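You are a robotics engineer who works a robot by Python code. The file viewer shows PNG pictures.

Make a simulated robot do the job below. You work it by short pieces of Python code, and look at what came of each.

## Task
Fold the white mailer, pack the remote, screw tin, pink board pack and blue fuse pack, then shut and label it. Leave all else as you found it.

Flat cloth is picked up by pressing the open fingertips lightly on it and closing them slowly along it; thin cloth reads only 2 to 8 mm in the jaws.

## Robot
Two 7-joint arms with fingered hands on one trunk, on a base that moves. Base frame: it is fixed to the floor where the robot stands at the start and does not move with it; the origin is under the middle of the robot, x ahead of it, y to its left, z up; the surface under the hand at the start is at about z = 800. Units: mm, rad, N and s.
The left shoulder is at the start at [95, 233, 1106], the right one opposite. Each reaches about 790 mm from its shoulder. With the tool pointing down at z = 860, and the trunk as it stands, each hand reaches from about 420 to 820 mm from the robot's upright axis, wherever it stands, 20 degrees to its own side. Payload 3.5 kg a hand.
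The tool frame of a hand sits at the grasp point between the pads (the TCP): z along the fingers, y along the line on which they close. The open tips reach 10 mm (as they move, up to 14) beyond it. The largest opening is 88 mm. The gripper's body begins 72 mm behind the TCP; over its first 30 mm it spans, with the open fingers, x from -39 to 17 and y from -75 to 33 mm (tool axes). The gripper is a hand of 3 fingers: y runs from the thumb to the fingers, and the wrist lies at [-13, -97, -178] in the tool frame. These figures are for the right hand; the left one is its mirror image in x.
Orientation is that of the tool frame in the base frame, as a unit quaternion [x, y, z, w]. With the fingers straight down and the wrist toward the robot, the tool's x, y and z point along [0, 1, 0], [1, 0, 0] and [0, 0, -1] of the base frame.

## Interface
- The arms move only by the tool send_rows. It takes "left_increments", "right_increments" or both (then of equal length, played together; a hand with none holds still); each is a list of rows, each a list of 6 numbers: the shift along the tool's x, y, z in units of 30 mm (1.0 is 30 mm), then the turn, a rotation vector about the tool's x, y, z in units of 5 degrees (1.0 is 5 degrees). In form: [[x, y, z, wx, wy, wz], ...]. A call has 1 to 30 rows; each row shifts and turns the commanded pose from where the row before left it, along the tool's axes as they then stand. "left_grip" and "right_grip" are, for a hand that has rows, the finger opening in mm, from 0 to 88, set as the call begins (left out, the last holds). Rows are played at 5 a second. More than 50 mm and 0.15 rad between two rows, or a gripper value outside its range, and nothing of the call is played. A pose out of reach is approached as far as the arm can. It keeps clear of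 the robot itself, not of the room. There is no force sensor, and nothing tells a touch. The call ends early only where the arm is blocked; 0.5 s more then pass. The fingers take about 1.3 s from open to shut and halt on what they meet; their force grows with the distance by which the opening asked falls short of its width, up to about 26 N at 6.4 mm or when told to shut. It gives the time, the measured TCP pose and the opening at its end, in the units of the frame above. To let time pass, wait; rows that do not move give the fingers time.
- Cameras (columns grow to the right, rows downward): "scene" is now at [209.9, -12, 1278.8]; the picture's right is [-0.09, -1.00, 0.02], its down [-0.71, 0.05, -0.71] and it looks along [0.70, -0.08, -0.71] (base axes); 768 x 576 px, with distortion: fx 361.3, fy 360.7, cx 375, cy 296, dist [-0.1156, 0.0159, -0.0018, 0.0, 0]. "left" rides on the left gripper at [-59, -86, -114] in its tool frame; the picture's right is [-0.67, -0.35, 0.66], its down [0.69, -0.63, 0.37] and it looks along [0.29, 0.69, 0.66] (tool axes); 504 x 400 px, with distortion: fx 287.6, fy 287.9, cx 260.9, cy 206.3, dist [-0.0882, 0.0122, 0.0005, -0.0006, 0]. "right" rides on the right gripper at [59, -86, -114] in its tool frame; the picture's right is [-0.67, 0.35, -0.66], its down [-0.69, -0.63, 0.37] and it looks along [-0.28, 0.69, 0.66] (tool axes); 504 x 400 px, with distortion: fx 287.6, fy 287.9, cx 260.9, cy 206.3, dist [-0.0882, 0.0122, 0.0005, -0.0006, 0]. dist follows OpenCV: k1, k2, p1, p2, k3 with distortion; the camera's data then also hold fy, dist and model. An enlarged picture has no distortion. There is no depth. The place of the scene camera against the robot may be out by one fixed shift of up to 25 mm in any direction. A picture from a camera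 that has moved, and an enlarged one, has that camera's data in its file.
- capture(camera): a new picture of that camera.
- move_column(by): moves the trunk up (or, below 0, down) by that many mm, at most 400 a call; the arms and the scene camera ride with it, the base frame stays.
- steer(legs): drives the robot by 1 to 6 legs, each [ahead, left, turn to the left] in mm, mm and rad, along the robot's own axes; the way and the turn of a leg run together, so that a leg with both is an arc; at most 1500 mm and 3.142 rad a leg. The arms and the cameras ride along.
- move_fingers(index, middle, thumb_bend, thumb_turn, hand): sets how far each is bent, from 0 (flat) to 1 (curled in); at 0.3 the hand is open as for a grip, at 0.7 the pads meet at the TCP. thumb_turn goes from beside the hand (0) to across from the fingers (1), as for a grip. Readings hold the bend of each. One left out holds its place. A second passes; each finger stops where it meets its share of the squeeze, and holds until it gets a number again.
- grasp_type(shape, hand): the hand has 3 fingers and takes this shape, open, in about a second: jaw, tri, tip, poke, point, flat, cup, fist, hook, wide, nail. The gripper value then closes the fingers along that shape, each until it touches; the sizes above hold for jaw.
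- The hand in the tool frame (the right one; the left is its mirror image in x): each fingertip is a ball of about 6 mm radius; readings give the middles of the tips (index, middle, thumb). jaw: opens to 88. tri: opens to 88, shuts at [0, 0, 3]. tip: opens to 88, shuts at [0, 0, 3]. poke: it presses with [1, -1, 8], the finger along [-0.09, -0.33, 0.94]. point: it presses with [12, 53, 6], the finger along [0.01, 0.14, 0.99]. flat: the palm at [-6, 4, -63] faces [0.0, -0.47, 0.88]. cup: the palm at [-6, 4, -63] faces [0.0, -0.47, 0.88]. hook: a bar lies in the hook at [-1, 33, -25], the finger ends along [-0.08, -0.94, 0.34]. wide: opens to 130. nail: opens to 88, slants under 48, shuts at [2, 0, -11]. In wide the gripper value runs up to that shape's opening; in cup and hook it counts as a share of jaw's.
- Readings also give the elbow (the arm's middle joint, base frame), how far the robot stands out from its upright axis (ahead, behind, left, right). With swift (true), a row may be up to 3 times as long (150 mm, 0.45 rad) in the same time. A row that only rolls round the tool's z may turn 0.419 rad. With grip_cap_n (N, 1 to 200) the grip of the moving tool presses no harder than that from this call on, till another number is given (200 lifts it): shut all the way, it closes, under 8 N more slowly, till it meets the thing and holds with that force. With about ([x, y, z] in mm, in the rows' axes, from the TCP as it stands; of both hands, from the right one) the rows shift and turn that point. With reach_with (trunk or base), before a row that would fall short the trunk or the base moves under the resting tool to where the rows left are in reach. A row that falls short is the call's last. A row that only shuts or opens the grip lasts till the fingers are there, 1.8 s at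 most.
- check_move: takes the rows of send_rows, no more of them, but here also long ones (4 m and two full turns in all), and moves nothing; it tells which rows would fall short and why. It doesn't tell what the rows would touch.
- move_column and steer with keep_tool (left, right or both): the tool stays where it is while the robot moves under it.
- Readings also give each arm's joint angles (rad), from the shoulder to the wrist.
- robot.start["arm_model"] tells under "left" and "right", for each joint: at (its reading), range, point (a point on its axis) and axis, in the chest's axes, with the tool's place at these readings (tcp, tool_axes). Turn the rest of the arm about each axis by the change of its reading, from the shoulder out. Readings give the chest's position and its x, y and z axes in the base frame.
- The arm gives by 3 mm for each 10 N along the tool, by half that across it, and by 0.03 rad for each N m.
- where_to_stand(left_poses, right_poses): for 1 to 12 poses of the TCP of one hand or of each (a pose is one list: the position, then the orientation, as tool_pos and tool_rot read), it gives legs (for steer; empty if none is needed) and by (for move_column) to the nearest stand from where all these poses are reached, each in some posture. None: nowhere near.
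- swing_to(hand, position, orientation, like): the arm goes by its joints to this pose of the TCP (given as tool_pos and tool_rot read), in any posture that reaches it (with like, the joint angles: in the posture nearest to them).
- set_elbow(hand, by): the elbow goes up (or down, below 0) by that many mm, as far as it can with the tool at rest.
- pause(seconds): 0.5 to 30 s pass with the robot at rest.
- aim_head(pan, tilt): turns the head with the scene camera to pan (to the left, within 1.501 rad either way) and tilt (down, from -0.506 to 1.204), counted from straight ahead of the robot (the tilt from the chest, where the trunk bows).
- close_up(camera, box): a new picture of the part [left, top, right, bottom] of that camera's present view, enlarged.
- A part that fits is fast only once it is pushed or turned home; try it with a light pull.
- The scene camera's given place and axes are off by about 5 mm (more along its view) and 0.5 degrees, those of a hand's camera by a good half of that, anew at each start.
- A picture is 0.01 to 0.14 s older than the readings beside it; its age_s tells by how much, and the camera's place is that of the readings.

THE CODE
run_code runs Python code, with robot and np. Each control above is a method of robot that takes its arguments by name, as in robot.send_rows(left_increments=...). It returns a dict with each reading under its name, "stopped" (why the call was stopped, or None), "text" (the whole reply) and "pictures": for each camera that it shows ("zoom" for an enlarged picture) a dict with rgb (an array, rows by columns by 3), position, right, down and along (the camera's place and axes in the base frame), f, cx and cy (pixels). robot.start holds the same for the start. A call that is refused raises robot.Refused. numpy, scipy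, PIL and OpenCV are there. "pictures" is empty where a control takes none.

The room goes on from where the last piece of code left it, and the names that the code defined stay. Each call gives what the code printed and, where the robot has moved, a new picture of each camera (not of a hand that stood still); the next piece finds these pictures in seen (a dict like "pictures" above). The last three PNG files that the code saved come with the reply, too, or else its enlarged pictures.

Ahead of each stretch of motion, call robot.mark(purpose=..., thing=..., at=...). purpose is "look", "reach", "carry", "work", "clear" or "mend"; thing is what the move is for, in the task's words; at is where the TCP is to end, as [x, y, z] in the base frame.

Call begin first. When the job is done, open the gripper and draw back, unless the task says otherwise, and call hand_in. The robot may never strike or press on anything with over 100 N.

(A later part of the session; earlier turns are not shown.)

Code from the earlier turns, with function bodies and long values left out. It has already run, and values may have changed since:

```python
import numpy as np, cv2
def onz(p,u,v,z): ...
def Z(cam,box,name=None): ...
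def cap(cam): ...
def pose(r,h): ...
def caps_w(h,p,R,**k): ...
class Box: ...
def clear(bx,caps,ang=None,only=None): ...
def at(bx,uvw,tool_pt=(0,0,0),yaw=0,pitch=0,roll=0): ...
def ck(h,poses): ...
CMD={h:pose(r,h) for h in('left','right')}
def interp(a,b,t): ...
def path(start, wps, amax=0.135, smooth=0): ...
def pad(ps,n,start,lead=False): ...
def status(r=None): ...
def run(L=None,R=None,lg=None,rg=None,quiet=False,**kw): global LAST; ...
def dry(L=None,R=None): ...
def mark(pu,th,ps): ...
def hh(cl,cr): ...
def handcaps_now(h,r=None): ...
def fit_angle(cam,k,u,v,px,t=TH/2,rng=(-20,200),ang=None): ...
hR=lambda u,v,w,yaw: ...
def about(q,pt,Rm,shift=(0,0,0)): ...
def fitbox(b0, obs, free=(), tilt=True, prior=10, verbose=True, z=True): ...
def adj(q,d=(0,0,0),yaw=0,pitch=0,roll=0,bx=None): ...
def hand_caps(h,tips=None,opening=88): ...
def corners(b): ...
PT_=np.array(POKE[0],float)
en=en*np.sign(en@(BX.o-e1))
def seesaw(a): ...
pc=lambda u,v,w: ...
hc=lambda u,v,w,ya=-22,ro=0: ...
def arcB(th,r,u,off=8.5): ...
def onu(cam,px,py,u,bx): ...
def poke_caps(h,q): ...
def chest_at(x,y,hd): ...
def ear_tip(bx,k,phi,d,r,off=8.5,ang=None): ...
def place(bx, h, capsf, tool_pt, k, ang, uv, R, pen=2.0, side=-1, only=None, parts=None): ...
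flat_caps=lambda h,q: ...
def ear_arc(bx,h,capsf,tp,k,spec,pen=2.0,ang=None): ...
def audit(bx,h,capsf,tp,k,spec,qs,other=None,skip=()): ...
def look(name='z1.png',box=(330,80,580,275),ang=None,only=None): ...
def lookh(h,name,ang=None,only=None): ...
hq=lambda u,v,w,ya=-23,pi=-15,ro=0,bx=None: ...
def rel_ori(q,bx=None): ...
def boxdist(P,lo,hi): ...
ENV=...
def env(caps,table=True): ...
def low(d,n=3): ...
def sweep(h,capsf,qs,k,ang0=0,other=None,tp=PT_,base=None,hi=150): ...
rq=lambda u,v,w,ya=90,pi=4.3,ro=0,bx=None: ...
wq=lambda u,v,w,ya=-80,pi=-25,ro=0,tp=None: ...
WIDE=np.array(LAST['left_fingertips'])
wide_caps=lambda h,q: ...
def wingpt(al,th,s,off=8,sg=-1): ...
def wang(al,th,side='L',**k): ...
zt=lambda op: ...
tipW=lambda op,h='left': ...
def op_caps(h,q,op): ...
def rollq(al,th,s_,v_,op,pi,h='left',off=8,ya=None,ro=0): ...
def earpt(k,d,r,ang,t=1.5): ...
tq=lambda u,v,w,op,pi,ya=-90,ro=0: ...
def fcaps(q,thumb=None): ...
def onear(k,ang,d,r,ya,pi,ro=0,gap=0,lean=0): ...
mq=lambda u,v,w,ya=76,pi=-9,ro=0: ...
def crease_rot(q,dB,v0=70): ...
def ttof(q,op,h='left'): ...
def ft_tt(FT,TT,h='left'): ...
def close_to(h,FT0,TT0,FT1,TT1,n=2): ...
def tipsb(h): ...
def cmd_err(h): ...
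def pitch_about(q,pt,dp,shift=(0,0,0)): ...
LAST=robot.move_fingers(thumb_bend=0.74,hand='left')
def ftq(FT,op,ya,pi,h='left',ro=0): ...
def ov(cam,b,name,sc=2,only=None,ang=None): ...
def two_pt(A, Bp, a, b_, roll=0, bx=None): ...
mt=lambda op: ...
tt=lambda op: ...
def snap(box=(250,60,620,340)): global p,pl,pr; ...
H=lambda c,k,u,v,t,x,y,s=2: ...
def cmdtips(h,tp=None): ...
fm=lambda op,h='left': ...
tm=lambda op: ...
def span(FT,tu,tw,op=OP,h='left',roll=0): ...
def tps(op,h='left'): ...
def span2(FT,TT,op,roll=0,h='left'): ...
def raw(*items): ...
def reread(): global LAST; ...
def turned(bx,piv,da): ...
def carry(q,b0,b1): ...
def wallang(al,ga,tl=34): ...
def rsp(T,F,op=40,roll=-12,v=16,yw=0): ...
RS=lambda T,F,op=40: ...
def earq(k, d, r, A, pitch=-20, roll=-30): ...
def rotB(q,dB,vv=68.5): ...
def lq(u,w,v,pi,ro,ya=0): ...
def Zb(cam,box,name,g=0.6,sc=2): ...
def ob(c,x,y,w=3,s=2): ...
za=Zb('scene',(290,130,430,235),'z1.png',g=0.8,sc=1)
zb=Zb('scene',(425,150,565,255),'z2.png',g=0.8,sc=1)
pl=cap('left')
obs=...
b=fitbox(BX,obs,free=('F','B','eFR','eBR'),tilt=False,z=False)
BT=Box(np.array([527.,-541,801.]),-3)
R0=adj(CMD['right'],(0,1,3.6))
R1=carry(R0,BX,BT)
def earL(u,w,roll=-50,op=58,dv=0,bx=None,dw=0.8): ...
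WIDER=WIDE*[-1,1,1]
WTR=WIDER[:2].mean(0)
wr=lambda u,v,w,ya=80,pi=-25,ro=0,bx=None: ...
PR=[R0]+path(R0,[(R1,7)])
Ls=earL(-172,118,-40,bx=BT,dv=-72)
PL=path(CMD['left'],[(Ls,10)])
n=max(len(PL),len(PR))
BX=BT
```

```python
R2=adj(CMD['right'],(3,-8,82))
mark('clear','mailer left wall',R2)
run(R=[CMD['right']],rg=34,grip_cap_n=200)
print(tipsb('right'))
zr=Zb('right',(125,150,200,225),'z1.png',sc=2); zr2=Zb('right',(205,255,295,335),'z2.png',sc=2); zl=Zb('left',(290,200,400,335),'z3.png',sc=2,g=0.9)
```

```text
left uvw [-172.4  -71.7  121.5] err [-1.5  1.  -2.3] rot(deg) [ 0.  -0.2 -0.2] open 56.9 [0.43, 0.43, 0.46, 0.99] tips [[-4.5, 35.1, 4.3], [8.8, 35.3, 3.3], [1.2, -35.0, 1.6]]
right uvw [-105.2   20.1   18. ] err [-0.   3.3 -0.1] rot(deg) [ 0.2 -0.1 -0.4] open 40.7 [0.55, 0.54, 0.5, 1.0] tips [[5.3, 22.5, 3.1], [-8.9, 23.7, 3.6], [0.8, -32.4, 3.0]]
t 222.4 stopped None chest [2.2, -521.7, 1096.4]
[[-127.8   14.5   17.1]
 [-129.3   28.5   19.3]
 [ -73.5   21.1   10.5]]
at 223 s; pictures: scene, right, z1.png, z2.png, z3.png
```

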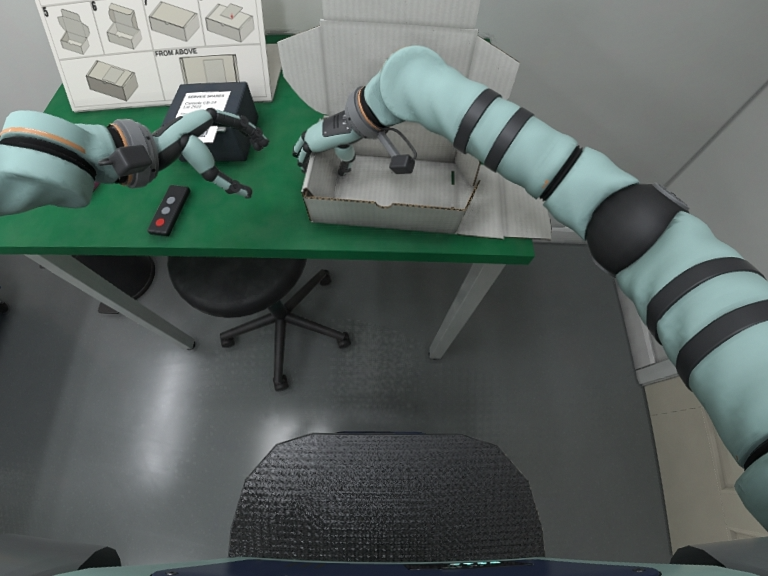

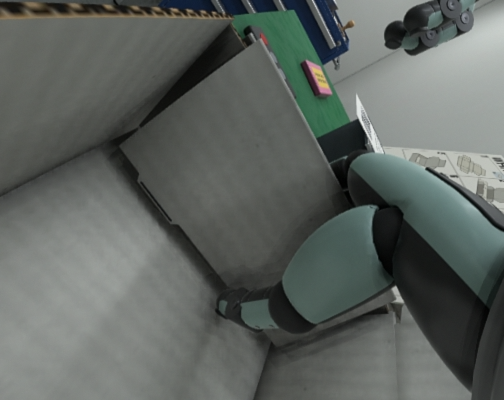

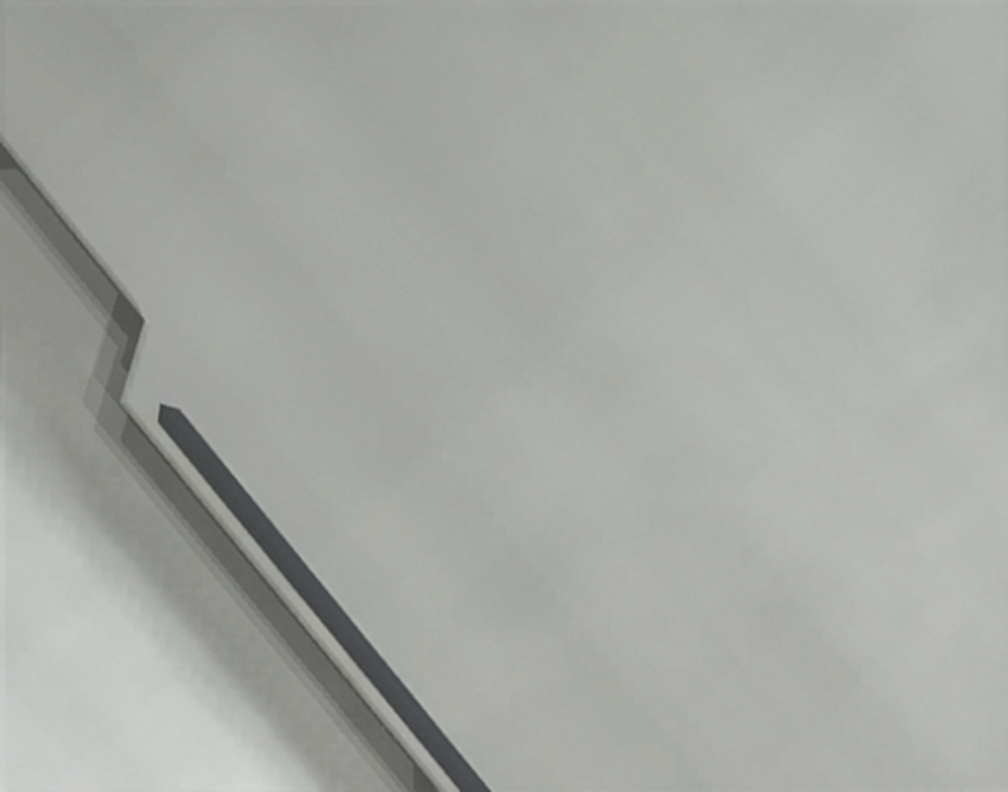

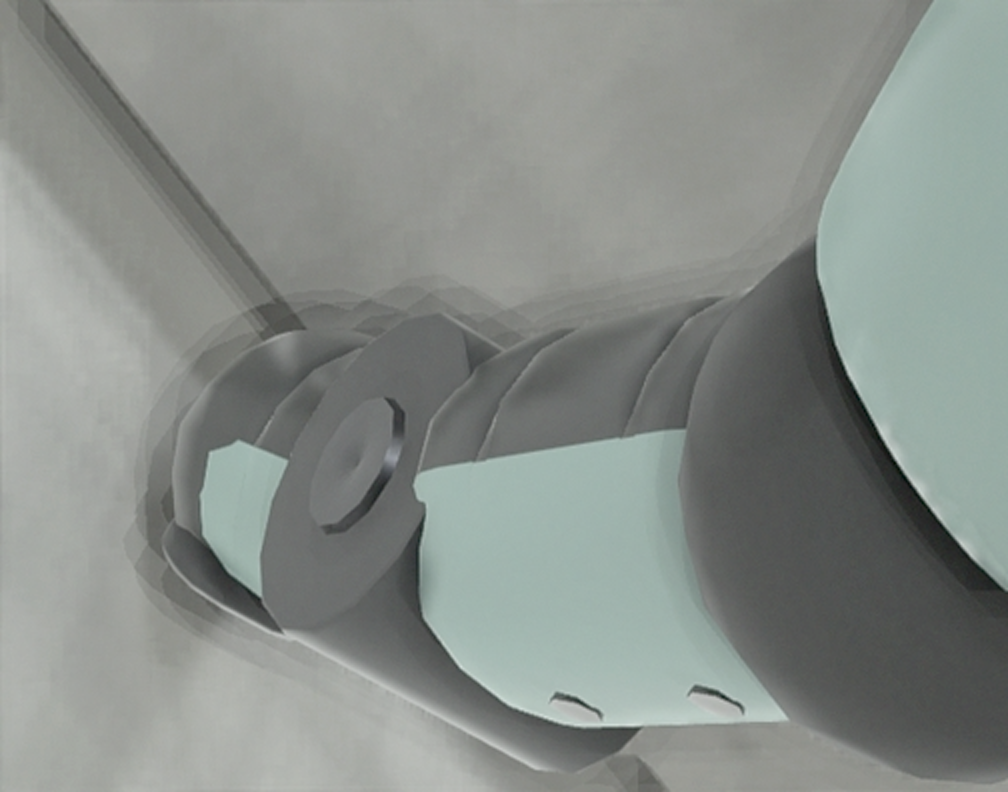

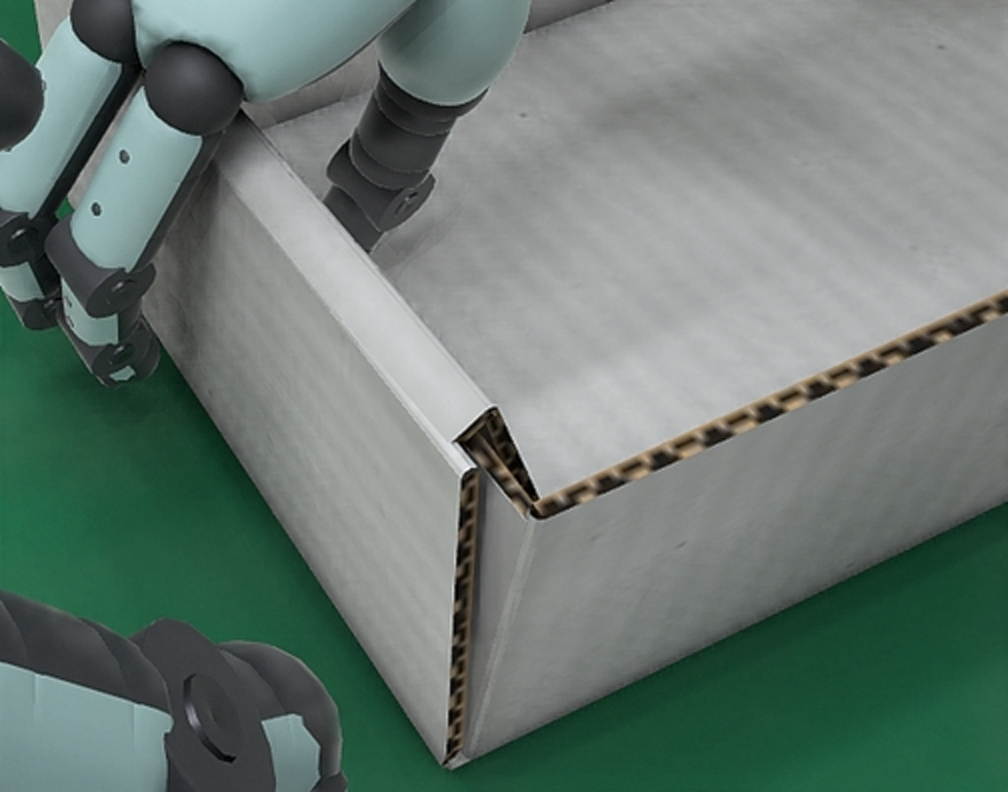

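```python
za=Z('scene',(295,140,415,230),'z1.png'); zb=Z('scene',(430,150,560,247),'z2.png'); zl=Zb('left',(335,255,365,285),'z3.png',g=0.8,sc=2)
```

```text
at 223 s; pictures: z1.png, z2.png, z3.png
```

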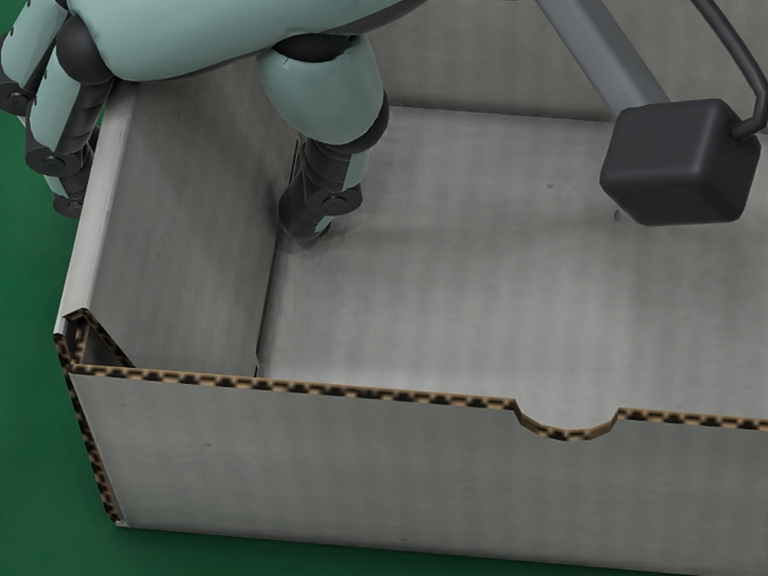

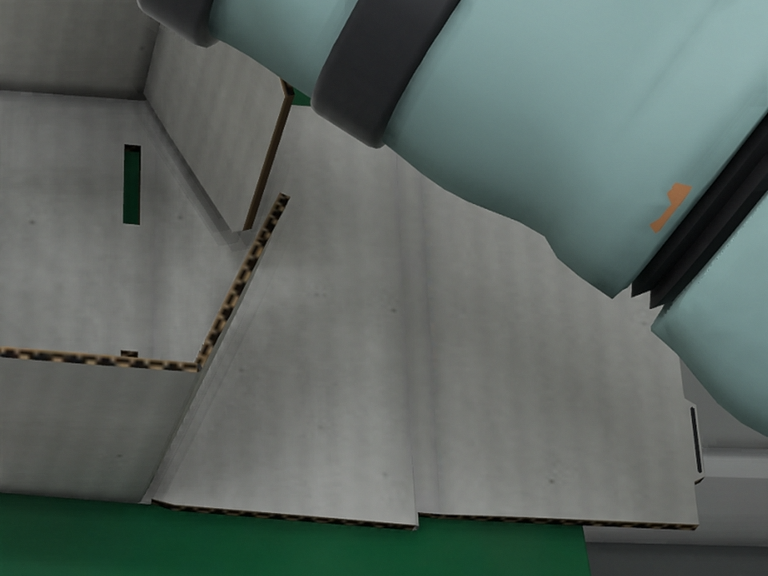

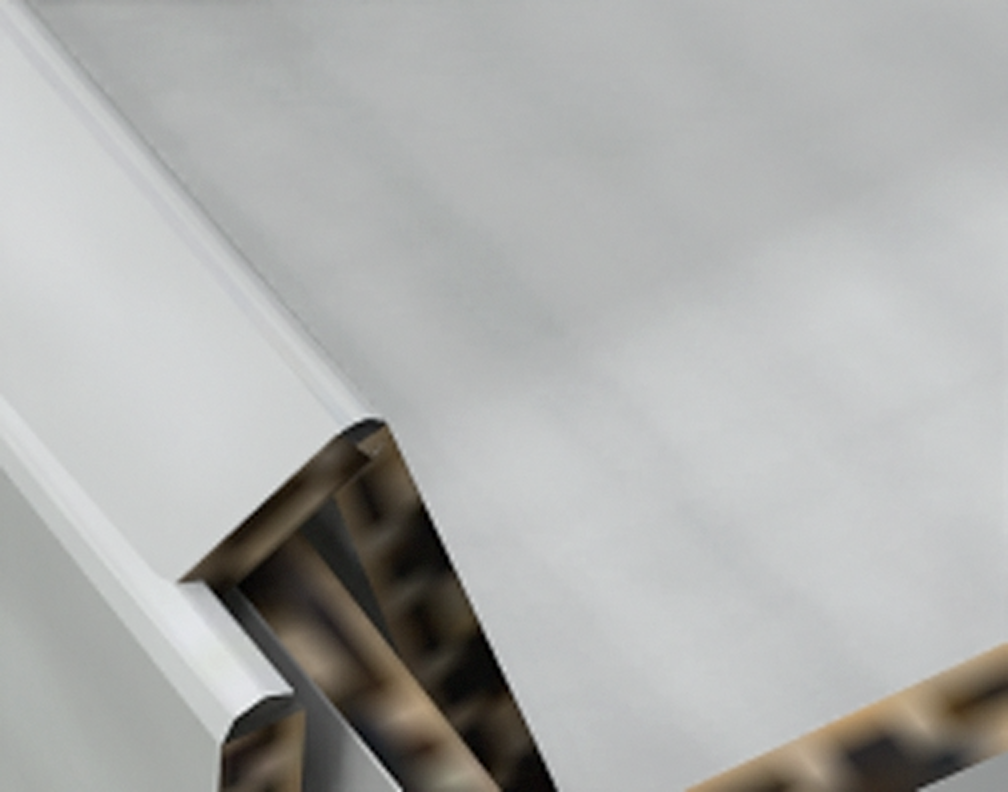

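```python
np.set_printoptions(precision=2,suppress=True)
pr=cap('right')
obs=[H(za,'F',-105,-138,1.5,73,369,1),H(za,'oL',-108,-70.5,0,117,522,1),H(za,'oL',-177,-70.5,1.5,59,335,1),H(za,'iL',-184,-66.5,1.5,85,313,1),H(za,'iL',-254,-25,1.5,258,358,1),
H(zb,'F',105,-138,1.5,197,368,1),H(zb,'base',102,51,3,132,145,1),H(zb,'base',102,22.3,3,131,224,1),H(zb,'base',102,-22.3,3,129,351,1),H(zb,'oR',178.8,-70.3,1.5,417,527,1),H(zb,'iR',251.6,-63.3,1.5,697,527,1),H(zb,'eFR',170.3,-120.5,1.5,286,195,1),H(zb,'eBR',170.3,120.5,1.5,289,94,1),H(zb,'eBR',170.3,77,1.5,248,229,1)]
b=fitbox(BX,obs,free=('F','B','eFR','eBR','oL','tL','iL'),tilt=False,z=False,prior=20)
np.set_printoptions(precision=1,suppress=True)
print([b.b(pose(LAST,'right')[0]+pose(LAST,'right')[1]@t) for t in LAST['right_fingertips']])
pl=cap('left'); ov(pl,b,'z1.png'); ov(pr,b,'z2.png'); p=Z('scene',(250,0,620,280)); ov(p,b,'z3.png',1)
```

```text
o [ 527.49 -534.83  801.  ] rel [-6.19  0.17  0.  ] hd -6.2 tilt [0. 0. 0.] {'oL': 87.6, 'tL': 62.1, 'iL': 100.0, 'F': 83.3, 'B': 82.1, 'eBR': 66.6, 'eFR': 68.0, 'lid': -3.0, 'dR': 22.0, 'oR': 0.0, 'eFL': 90.0, 'eBL': 90.0}
res [1.5  0.42 0.39 0.55 1.74 0.46 0.52 0.53 0.25 0.4  1.17 1.16 0.28 0.43]
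[array([-122.3,    7.5,   17.1]), array([-124.5,   21.4,   19.3]), array([-68.4,  17.2,  10.5])]
at 223 s; pictures: z1.png, z2.png, z3.png
```

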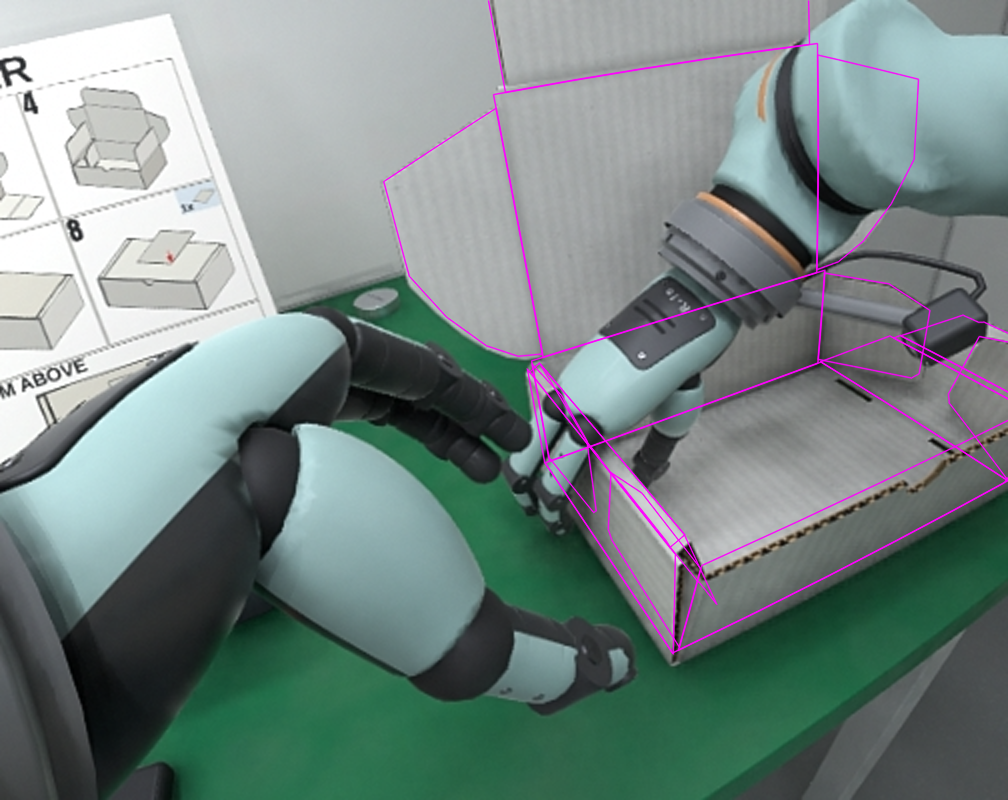

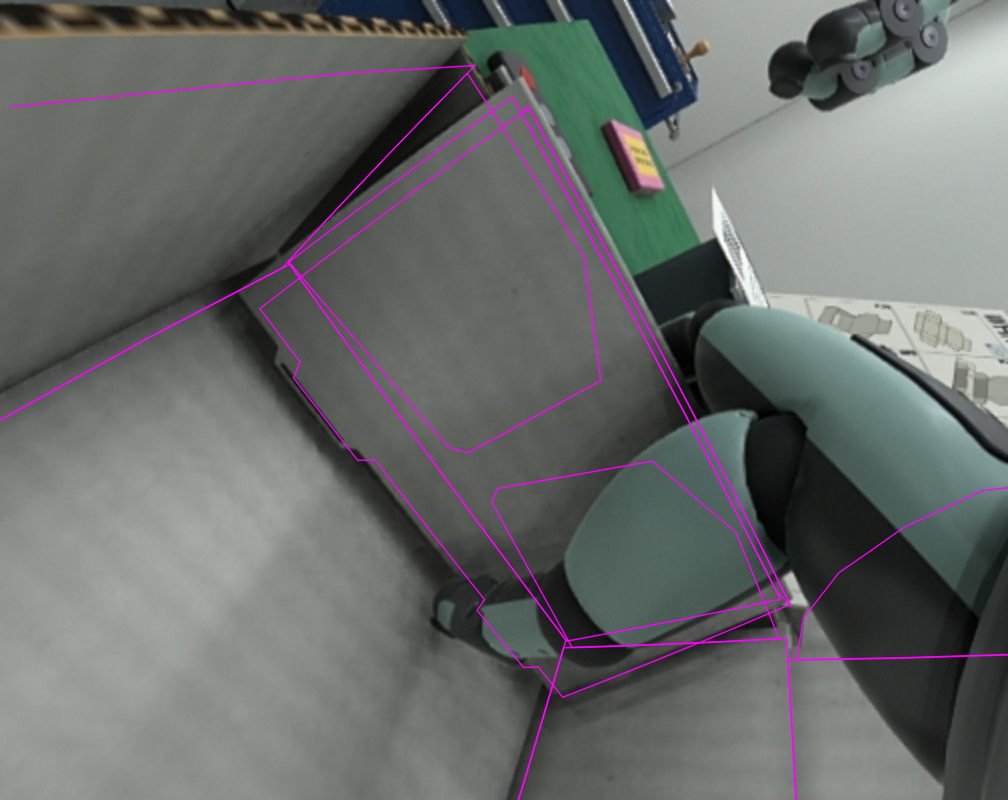

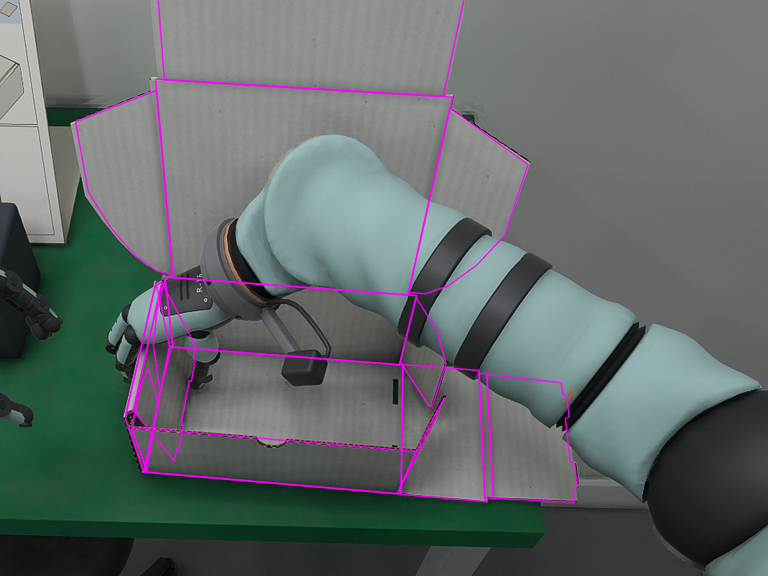

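```python
BX=Box(b.o.copy(),b.hd); BX.ang=dict(b.ang)
G=at(BX,(-103.5,14,21),(0,0,0),90,-8,-10)
print(BX.b(CMD['right'][0]),rel_ori(CMD['right']))
G=adj(G,(0,-3,0))
mark('mend','mailer left inner wall: tabs had not clicked',G)
run(R=[interp(CMD['right'],G,.5),G,G,G],rg=0)
if LAST['right_opening']>10: run(R=[G])
print(tipsb('right'))
LAST=robot.grasp_type(shape='poke',hand='left'); status()
za=Z('scene',(295,140,415,230),'z1.png'); zb=Z('scene',(430,150,560,247),'z2.png'); zr=Zb('right',(90,110,290,350),'z3.png')
```

```text
[-99.8  11.   18.1] [ 95.9  -8.  -10. ]
left uvw [-161.9  -80.9  121.3] err [-1.6  1.1 -2.5] rot(deg) [ 0.  -0.3 -0.1] open 56.9 [0.43, 0.43, 0.46, 0.99] tips [[-4.5, 35.1, 4.3], [8.8, 35.3, 3.3], [1.2, -35.0, 1.6]]
right uvw [-104.2   14.6   20.3] err [-0.7  3.6 -0.7] rot(deg) [ 0.   0.2 -0.4] open 21.0 [0.69, 0.66, 0.61, 1.0] tips [[4.0, 11.0, 0.2], [-9.3, 11.8, 2.3], [1.5, -8.9, -0.1]]
t 224.4 stopped None chest [2.7, -520.2, 1094.2]
left uvw [-161.9  -81.   121.4] err [-1.5  1.  -2.4] rot(deg) [ 0.  -0.3 -0.1] open 56.9 [0.43, 0.43, 0.46, 0.99] tips [[-4.5, 35.1, 4.3], [8.8, 35.3, 3.3], [1.2, -35.0, 1.6]]
right uvw [-104.3   14.5   20.4] err [-0.8  3.5 -0.6] rot(deg) [ 0.   0.2 -0.4] open 9.2 [0.71, 0.7, 0.64, 1.0] tips [[4.8, 6.5, 1.2], [-7.9, 6.3, 3.2], [1.7, -10.1, 1.5]]
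t 225.2 stopped None chest [2.6, -520.2, 1094.3]
[[-111.1   10.    19.3]
 [-110.7   22.9   19.5]
 [ -94.6   13.    17.2]]
left uvw [-162.   -81.   121.3] err [-1.6  1.  -2.5] rot(deg) [ 0.  -0.3 -0.1] open 0.1 [0.66, 0.89, 1.0, 0.93] tips [[-0.8, 5.1, 4.1], [7.5, -2.7, -33.5], [-9.6, 1.5, -33.3]]
right uvw [-104.2   14.5   20.2] err [-0.7  3.5 -0.8] rot(deg) [ 0.   0.2 -0.4] open 7.0 [0.71, 0.7, 0.64, 1.0] tips [[4.6, 5.7, 0.7], [-11.1, 6.5, 2.5], [-0.3, -11.3, 1.6]]
t 226.8 stopped None chest [2.5, -520.1, 1094.3]
at 227 s; pictures: scene, right, left, z1.png, z2.png, z3.png
```

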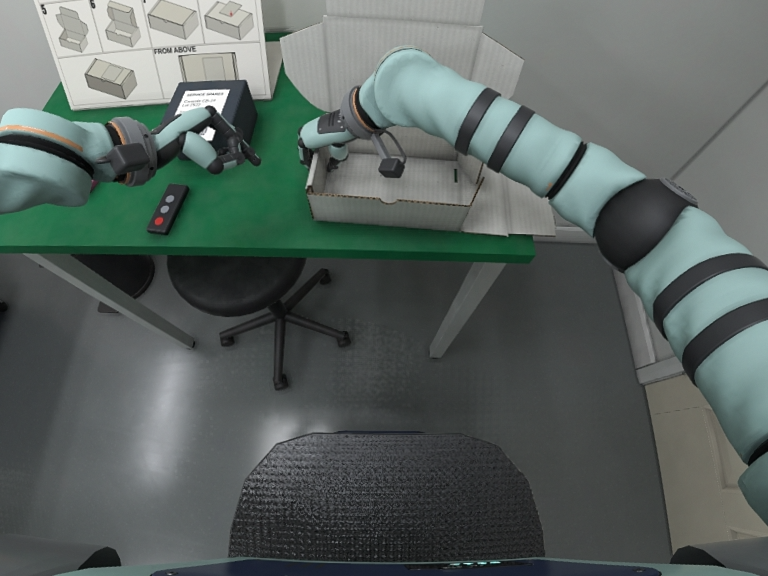

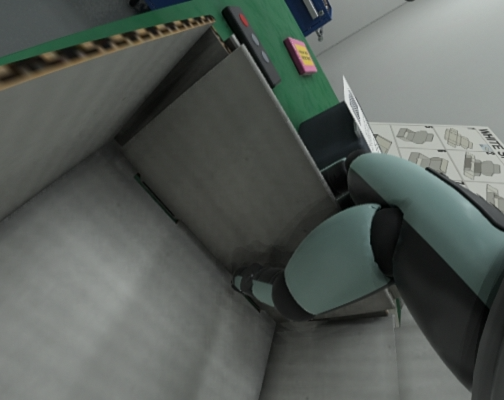

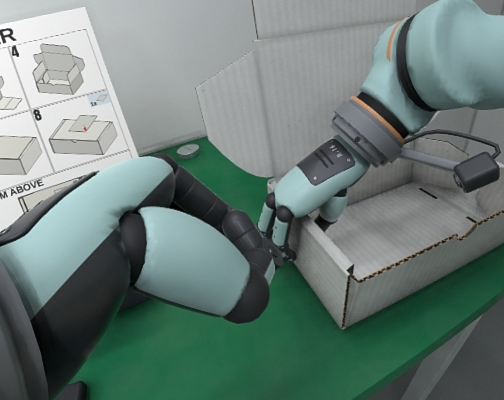

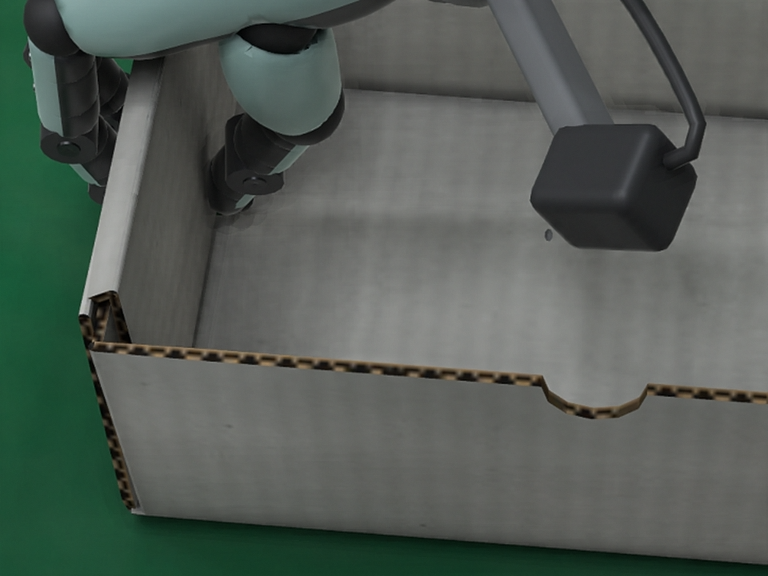

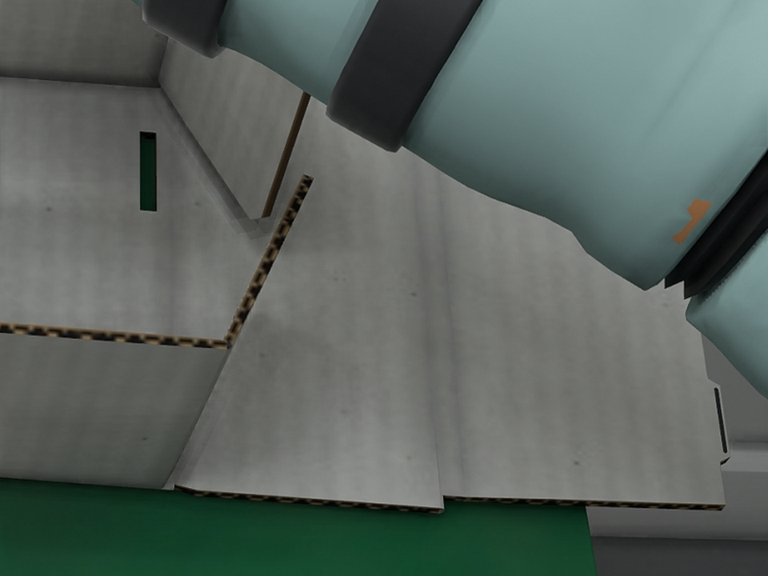

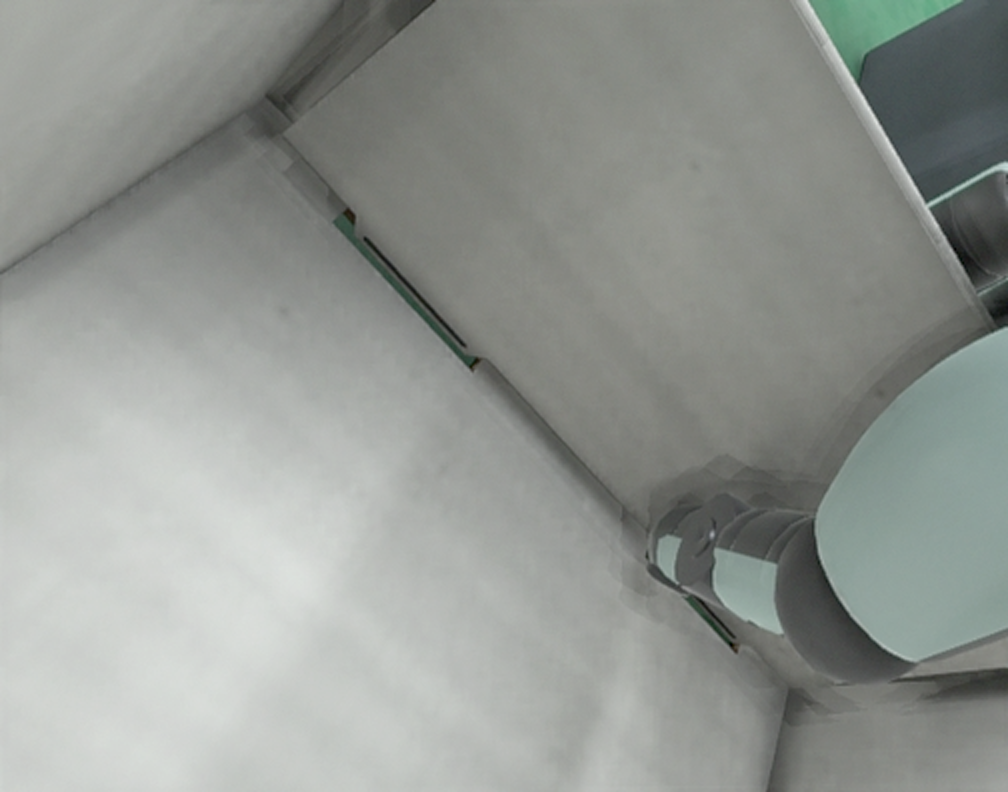

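```python
obs=[H(za,'F',-105,-138,1.5,91,346,1),H(za,'oL',-108,-70.5,0,133,511,1),H(za,'oL',-177,-70.5,1.5,85,318,1),
H(zb,'F',105,-138,1.5,227,345,1),H(zb,'base',102,51,3,148,132,1),H(zb,'base',102,22.3,3,149,211,1),H(zb,'oR',178.8,-70.3,1.5,443,511,1),H(zb,'iR',251.6,-63.3,1.5,725,508,1),H(zb,'eFR',170.3,-120.5,1.5,309,177,1),H(zb,'eBR',170.3,77,1.5,267,216,1)]
zc=Z('scene',(270,0,540,150)); 
b=fitbox(BX,obs,free=('F','B','eFR','eBR','oL'),tilt=False,z=False,prior=5)
BX=Box(b.o.copy(),b.hd); BX.ang={**b.ang,'iL':180+90-b.ang['oL']-62,'tL':62}
print(tipsb('right'),PT_,ENV)
rc=handcaps_now('right')
for ya in (-30,-15,0,15):
  for pi in (-20,0):
    for ro in (45,60,75):
        q=hq(-96,86,54,ya,pi,ro); c=poke_caps('left',q); cl=clear(BX,c); cl.pop('B')
        print(ya,pi,ro,BX.b(q[0]+q[1]@[13,-97,-178]),low(cl,2),low(env(c),1),hh(c,rc))
```

```text
o [ 529.3 -539.6  801. ] rel [4.5 2.3 0. ] hd -5.9 tilt [0. 0. 0.] {'oL': 88.5, 'tL': 62.1, 'iL': 100.0, 'F': 84.9, 'B': 83.4, 'eBR': 66.4, 'eFR': 67.6, 'lid': -3.0, 'dR': 22.0, 'oR': 0.0, 'eFL': 90.0, 'eBL': 90.0}
res [2.9 0.9 0.7 1.4 1.5 1.3 0.9 2.4 1.4 0.1]
[[-114.6    8.6   19.5]
 [-115.    24.4   20.6]
 [ -97.7   13.4   17.1]] [-1.4  3.1  3.4] {'disp': ((588, -308, 800), (725, -178, 878)), 'label': ((555, -284, 874), (680, -200, 880)), 'poster': ((750, -337, 800), (800, 100, 1150)), 'remote': ((440, -220, 800), (540, -165, 816))}
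-30 -20 45 [-64.4 -95.5 149.9] [('F', -12.9, 'cam'), ('lid', -8.0, 'idx')] [('table', 33.9, 'cam')] (-24.1, 'palm', 'palm')
-30 -20 60 [ -30.9 -101.   116.7] [('lid', -8.0, 'idx'), ('F', -7.6, 'cam')] [('table', 1.2, 'cam')] (-28.2, 'wrist', 'cam')
-30 -20 75 [ -4.9 -99.2  77. ] [('F', -34.0, 'wrist'), ('base', -18.0, 'cam')] [('table', -18.0, 'cam')] (-31.6, 'wrist', 'cam')
-30 0 45 [-43.8 -59.7 192.5] [('lid', -8.0, 'idx'), ('F', 3.1, 'cam')] [('table', 47.5, 'idxtip')] (-38.2, 'wrist', 'wrist')
-30 0 60 [-16.2 -75.6 157.2] [('F', -10.2, 'cam'), ('lid', -8.0, 'idx')] [('table', 34.3, 'cam')] (-44.7, 'wrist', 'wrist')
-30 0 75 [  2.5 -86.4 114.9] [('F', -10.8, 'cam'), ('lid', -8.0, 'mid')] [('table', -0.4, 'cam')] (-57.8, 'wrist', 'cam')
-15 -20 45 [-18.5 -81.2 149.9] [('lid', -8.0, 'idx'), ('eBL', 5.9, 'idxtip')] [('table', 33.9, 'cam')] (-39.4, 'wrist', 'wrist')
-15 -20 60 [ 15.3 -77.7 116.7] [('lid', -8.0, 'mid'), ('base', -1.8, 'cam')] [('table', 1.2, 'cam')] (-45.7, 'wrist', 'cam')
-15 -20 75 [ 39.9 -69.3  77. ] [('F', -32.8, 'wrist'), ('base', -18.0, 'cam')] [('table', -18.0, 'cam')] (-12.4, 'wrist', 'cam')
-15 0 45 [ -7.8 -41.3 192.5] [('lid', -13.0, 'palm'), ('eBL', 5.9, 'idxtip')] [('table', 47.5, 'idxtip')] (-65.4, 'wrist', 'wrist')
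-15 0 60 [ 22.9 -49.5 157.2] [('lid', -13.0, 'palm'), ('eBL', 5.9, 'idxtip')] [('table', 34.3, 'cam')] (-56.4, 'wrist', 'wrist')
-15 0 75 [ 43.7 -55.1 114.9] [('lid', -13.0, 'palm'), ('base', -3.4, 'cam')] [('table', -0.4, 'cam')] (-20.5, 'wrist', 'wrist')
0 -20 45 [ 22.1 -55.4 149.9] [('lid', -13.0, 'palm'), ('eBL', 5.9, 'idxtip')] [('table', 33.9, 'cam')] (-51.4, 'wrist', 'wrist')
0 -20 60 [ 53.9 -43.3 116.7] [('lid', -13.0, 'palm'), ('base', -1.8, 'cam')] [('table', 1.2, 'cam')] (-21.7, 'wrist', 'wrist')
0 -20 75 [ 75.5 -28.9  77. ] [('base', -18.0, 'cam'), ('lid', -13.0, 'palm')] [('table', -18.0, 'cam')] (13.2, 'wrist', 'wrist')
0 0 45 [ 22.1 -14.1 192.5] [('lid', -13.0, 'palm'), ('eBL', 5.9, 'idxtip')] [('table', 47.5, 'idxtip')] (-81.1, 'wrist', 'wrist')
0 0 60 [ 53.9 -14.1 157.2] [('lid', -13.0, 'palm'), ('eBL', 5.9, 'idxtip')] [('table', 34.3, 'cam')] (-42.6, 'wrist', 'wrist')
0 0 75 [ 75.5 -14.1 114.9] [('lid', -13.0, 'palm'), ('base', -3.4, 'cam')] [('table', -0.4, 'cam')] (-6.8, 'wrist', 'wrist')
15 -20 45 [ 54.7 -20.  149.9] [('lid', -13.0, 'palm'), ('eBL', 5.9, 'idxtip')] [('table', 33.9, 'cam')] (-42.5, 'wrist', 'wrist')
15 -20 60 [ 82.3  -0.1 116.7] [('lid', -13.0, 'palm'), ('base', -1.8, 'cam')] [('table', 1.2, 'cam')] (-4.4, 'wrist', 'wrist')
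15 -20 75 [99.4 19.4 77. ] [('base', -18.0, 'cam'), ('lid', -13.9, 'thenar')] [('table', -18.0, 'cam')] (31.3, 'wrist', 'wrist')
15 0 45 [ 44.   19.9 192.5] [('lid', -13.0, 'palm'), ('eBL', 5.9, 'idxtip')] [('table', 47.5, 'idxtip')] (-44.5, 'wrist', 'wrist')
15 0 60 [ 74.7  28.1 157.2] [('lid', -16.0, 'thenar'), ('eBL', 5.9, 'idxtip')] [('table', 34.3, 'cam')] (-13.8, 'wrist', 'wrist')
15 0 75 [ 95.6  33.7 114.9] [('lid', -16.0, 'thenar'), ('base', -3.4, 'cam')] [('table', -0.4, 'cam')] (17.2, 'wrist', 'wrist')
at 227 s; pictures: 814_zoom.png
```

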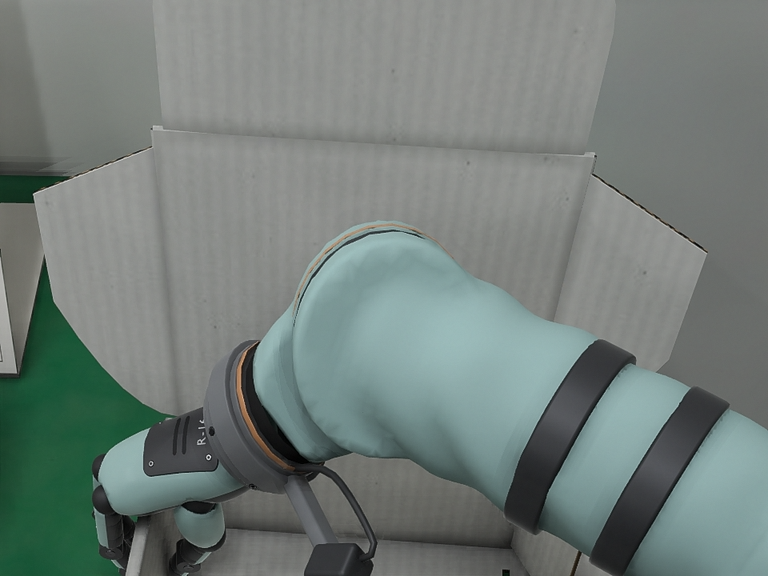

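```python
for ya in (-15,0,15,30):
  for pi in (-20,0):
    for ro in (-60,-72,-84):
        q=hq(-96,85,50,ya,pi,ro); c=poke_caps('left',q); cl=clear(BX,c); cl.pop('B'); cl.pop('eBL')
        print(ya,pi,ro,BX.b(q[0]+q[1]@[13,-97,-178]),low(cl,2),low(env(c),1),hh(c,rc),ck('left',[q])[:22])
```

```text
-15 -20 -60 [-286.    10.8   89.3] [('dL', -0.3, 'thumbtip'), ('oL', 7.4, 'thumb')] [('label', -37.0, 'wrist')] (23.4, 'thumb', 'mid') every row is in reach
-15 -20 -72 [-295.    26.    55.6] [('dL', 6.9, 'thumbtip'), ('lid', 11.9, 'idx')] [('disp', -42.0, 'wrist')] (26.7, 'thumb', 'mid') every row is in reach
-15 -20 -84 [-296.5   39.7   20.1] [('oL', 12.2, 'idxtip'), ('lid', 13.2, 'idxtip')] [('disp', -42.0, 'wrist')] (29.8, 'thumb', 'mid') left hand would fall s
-15 0 -60 [-280.6   30.8  128.2] [('dL', -2.1, 'thumb'), ('oL', 9.3, 'thumb')] [('disp', -7.3, 'wrist')] (31.6, 'thumb', 'mid') every row is in reach
-15 0 -72 [-292.8   34.1   92.4] [('dL', 5.5, 'thumb'), ('oL', 12.2, 'idxtip')] [('label', -37.3, 'wrist')] (32.3, 'thumb', 'mid') every row is in reach
-15 0 -84 [-297.6   35.4   54.6] [('oL', 12.2, 'idxtip'), ('dL', 12.8, 'thumb')] [('disp', -42.0, 'wrist')] (32.5, 'thumb', 'mid') every row is in reach
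0 -20 -60 [-260.3  -35.8   89.3] [('dL', -0.1, 'thumbtip'), ('oL', 2.8, 'thumb')] [('label', -19.0, 'wrist')] (9.6, 'thumb', 'mid') every row is in reach
0 -20 -72 [-273.   -23.6   55.6] [('dL', 6.3, 'thumbtip'), ('oL', 7.7, 'thumb')] [('label', -22.5, 'wrist')] (13.3, 'thumb', 'mid') every row is in reach
0 -20 -84 [-277.9  -10.7   20.1] [('oL', 11.6, 'thumb'), ('lid', 12.8, 'idx')] [('disp', -22.2, 'wrist')] (17.2, 'thumb', 'mid') every row is in reach
0 0 -60 [-260.3  -15.1  128.2] [('dL', -3.2, 'thumb'), ('oL', 4.8, 'thumb')] [('label', -0.8, 'wrist')] (18.9, 'thumb', 'mid') every row is in reach
0 0 -72 [-273.   -15.1   92.4] [('dL', 4.2, 'thumb'), ('oL', 8.5, 'thumb')] [('label', -34.2, 'wrist')] (19.2, 'thumb', 'mid') every row is in reach
0 0 -84 [-277.9  -15.1   54.6] [('dL', 11.6, 'thumb'), ('oL', 12.0, 'thumb')] [('label', -21.9, 'wrist')] (19.0, 'thumb', 'mid') every row is in reach
15 -20 -60 [-223.4  -74.2   89.3] [('oL', -5.0, 'thumb'), ('tL', -1.3, 'thumb')] [('label', 23.9, 'wrist')] (-5.6, 'thenar', 'mid') every row is in reach
15 -20 -72 [-238.8  -65.7   55.6] [('oL', 0.1, 'thumb'), ('tL', 5.2, 'thumb')] [('table', 12.5, 'wrist')] (-1.1, 'thenar', 'mid') every row is in reach
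15 -20 -84 [-247.   -54.5   20.1] [('oL', 3.8, 'thumb'), ('iL', 9.4, 'thumb')] [('table', -21.9, 'wrist')] (2.6, 'thumb', 'mid') every row is in reach
15 0 -60 [-228.8  -54.2  128.2] [('dL', -3.3, 'thumbtip'), ('oL', -2.0, 'thumb')] [('label', 21.2, 'wrist')] (5.4, 'thenar', 'mid') every row is in reach
15 0 -72 [-241.   -57.5   92.4] [('oL', 1.0, 'thumb'), ('tL', 2.3, 'thumb')] [('label', 4.8, 'wrist')] (5.3, 'thenar', 'mid') every row is in reach
15 0 -84 [-245.8  -58.8   54.6] [('oL', 4.1, 'thumb'), ('tL', 8.3, 'thumb')] [('label', 7.4, 'wrist')] (3.9, 'thumb', 'mid') every row is in reach
30 -20 -60 [-177.9 -101.8   89.3] [('oL', -9.0, 'thumb'), ('iL', -9.0, 'thumb')] [('table', 40.3, 'wrist')] (-19.4, 'thenar', 'mid') every row is in reach
30 -20 -72 [-195.   -97.5   55.6] [('oL', -9.0, 'thumb'), ('iL', -4.8, 'thumb')] [('table', 12.5, 'wrist')] (-18.4, 'thenar', 'mid') every row is in reach
30 -20 -84 [-205.7  -88.8   20.1] [('oL', -6.6, 'thumb'), ('iL', -1.0, 'thumb')] [('table', -21.9, 'wrist')] (-14.3, 'thenar', 'mid') every row is in reach
30 0 -60 [-188.2  -83.8  128.2] [('tL', -7.9, 'thumb'), ('iL', -6.3, 'thumb')] [('table', 43.5, 'idxtip')] (-8.2, 'thenar', 'mid') every row is in reach
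30 0 -72 [-199.2  -90.2   92.4] [('oL', -8.6, 'thumb'), ('tL', -6.2, 'thumb')] [('table', 40.2, 'wrist')] (-11.5, 'thenar', 'mid') every row is in reach
30 0 -84 [-203.5  -92.6   54.6] [('oL', -5.7, 'thumb'), ('iL', 0.1, 'thumb')] [('table', 9.2, 'wrist')] (-13.2, 'thenar', 'mid') every row is in reach
at 227 s; pictures: scene
```

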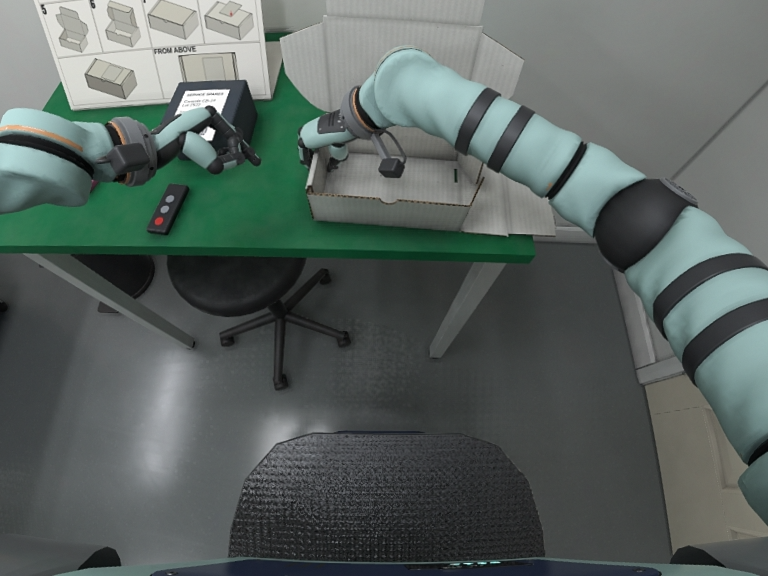

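```python
from scipy.optimize import minimize
POKE=np.array(LAST['left_fingertips']); 
def scoreB(x,bx,rc,det=False):
    ya,pi,ro,w,u=x; out=[]
    for v,Bq in ((71.5+(w-1.5)*0.12+6.5+4,83),(71.5+6,90)):
        q=at(bx,(u,v,w),POKE[0],ya,pi,ro); c=poke_caps('left',q); A={**bx.ang,'B':Bq}
        cl=clear(bx,[k for k in c if k[0]!='idxtip'],A,only=['dL','lid','oL','tL']); e=env(c); 
        out+=[min(v_[0] for v_ in cl.values())+3,min(v_[0] for v_ in e.values())-8,hh(c,rc)[0]-1]
    return out if det else min(out)
for sh,da in ((0,0),(35,3)):
    bx=turned(BX,(-105,14,0),da); bx=Box(bx.o+[0,-sh,0],bx.hd); bx.ang=dict(BX.ang)
    rc=caps_w('right',*carry(pose(LAST,'right'),BX,bx),tips=LAST['right_fingertips'])
    best=[]
    for ya in (-5,5,15):
      for pi in (-10,5,20):
        for ro in (-50,-62,-74):
          for w in (36,46):
            best.append((scoreB((ya,pi,ro,w,-99),bx,rc),ya,pi,ro,w))
    best.sort(reverse=True)
    for k in best[:5]: print(sh,da,k,scoreB(k[1:]+(-99,),bx,rc,True))
```

```text
0 0 (5.1, 5, 5, -50, 36) [5.1, 11.8, 15.399999999999999, 5.1, 13.899999999999999, 7.0]
0 0 (4.7, 15, 20, -62, 46) [4.7, 11.100000000000001, 18.8, 5.1, 11.7, 9.4]
0 0 (4.3, 5, 20, -50, 36) [4.6, 18.1, 27.6, 4.3, 19.0, 19.1]
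0 0 (3.5999999999999996, 15, 20, -62, 36) [7.3, 3.5999999999999996, 16.2, 6.8, 4.300000000000001, 7.9]
0 0 (2.9, 15, 20, -50, 36) [2.9, 21.5, 20.5, 2.9, 21.5, 12.6]
35 3 (8.0, 5, 20, -62, 36) [11.4, 8.0, 24.3, 8.1, 11.2, 16.3]
35 3 (7.0, -5, 5, -50, 36) [7.0, 17.2, 23.1, 7.7, 19.3, 14.9]
35 3 (6.8, 15, 20, -62, 36) [7.3, 18.1, 16.2, 6.8, 18.1, 7.9]
35 3 (6.7, 5, 5, -62, 36) [10.8, 8.8, 14.5, 7.4, 12.2, 6.7]
35 3 (6.3, 5, 5, -62, 46) [6.3, 13.2, 17.1, 6.8, 17.7, 8.2]
at 227 s; pictures: none, as the robot has not moved
```

```python
PT_=POKE[0].copy()
rc=handcaps_now('right')
def chkL(P,A=None,skip=()):
    for q in P:
        c=poke_caps('left',q); cl=clear(BX,c,A); [cl.pop(k) for k in skip]
        print('  ',BX.b(q[0]+q[1]@PT_),low(cl,2),low(env(c),1),hh(c,rc))
oB=(12,18,-60)
K=[hq(-150,-15,80,6,8,-50),hq(-145,48,52,8,16,-56),hq(-132,86,43,*oB),hq(-116,90,43,*oB),hq(-99,88,43,*oB)]
PL=path(CMD['left'],[(K[0],34),(K[1],30),(K[2],22),(K[3],14),(K[4],10)],smooth=1)
chkL(PL); print(ck('left',PL)); chkL([hq(-99,76,43,*oB)],{**BX.ang,'B':90})
```

```text
[-157.6  -54.6  106.3] [('tL', 51.9, 'idxtip'), ('oL', 52.1, 'idxtip')] [('label', 76.5, 'mid')] (48.8, 'idxtip', 'palm')
   [-153.3  -31.    91.1] [('oL', 40.3, 'idxtip'), ('tL', 40.4, 'idxtip')] [('label', 54.1, 'palm')] (25.8, 'idxtip', 'idx')
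   [-149.8   -6.5   77.1] [('oL', 32.6, 'idxtip'), ('tL', 33.1, 'idxtip')] [('disp', 32.7, 'mid')] (8.0, 'idxtip', 'idx')
   [-147.3   19.4   64.7] [('oL', 29.6, 'idxtip'), ('tL', 30.9, 'idxtip')] [('disp', 13.5, 'palm')] (3.0, 'idxtip', 'mid')
   [-144.1   44.3   54.6] [('oL', 26.7, 'idxtip'), ('eBL', 31.1, 'idxtip')] [('disp', 6.3, 'palm')] (12.5, 'idxtip', 'mid')
   [-138.7   65.9   47.9] [('oL', 21.5, 'idxtip'), ('eBL', 25.7, 'idxtip')] [('disp', 4.5, 'palm')] (26.1, 'thumb', 'mid')
   [-130.5   81.7   44.2] [('oL', 16.3, 'idxtip'), ('eBL', 18.4, 'idxtip')] [('disp', 5.4, 'wrist')] (30.3, 'thumb', 'mid')
   [-119.7   88.3   43. ] [('eBL', 12.3, 'idxtip'), ('B', 12.4, 'idxtip')] [('disp', 4.7, 'wrist')] (30.3, 'thumb', 'mid')
   [-108.8   88.9   43. ] [('B', 6.6, 'idxtip'), ('eBL', 7.7, 'idxtip')] [('disp', 10.4, 'wrist')] (25.6, 'thumb', 'mid')
   [-99.  88.  43.] [('dL', 2.5, 'thumb'), ('B', 5.1, 'idxtip')] [('disp', 16.8, 'wrist')] (21.6, 'thumb', 'mid')
every row is in reach
   [-99.  76.  43.] [('B', -2.0, 'idxtip'), ('eBL', 1.0, 'idxtip')] [('label', 17.7, 'wrist')] (10.1, 'thumb', 'mid')
at 227 s; pictures: scene
```

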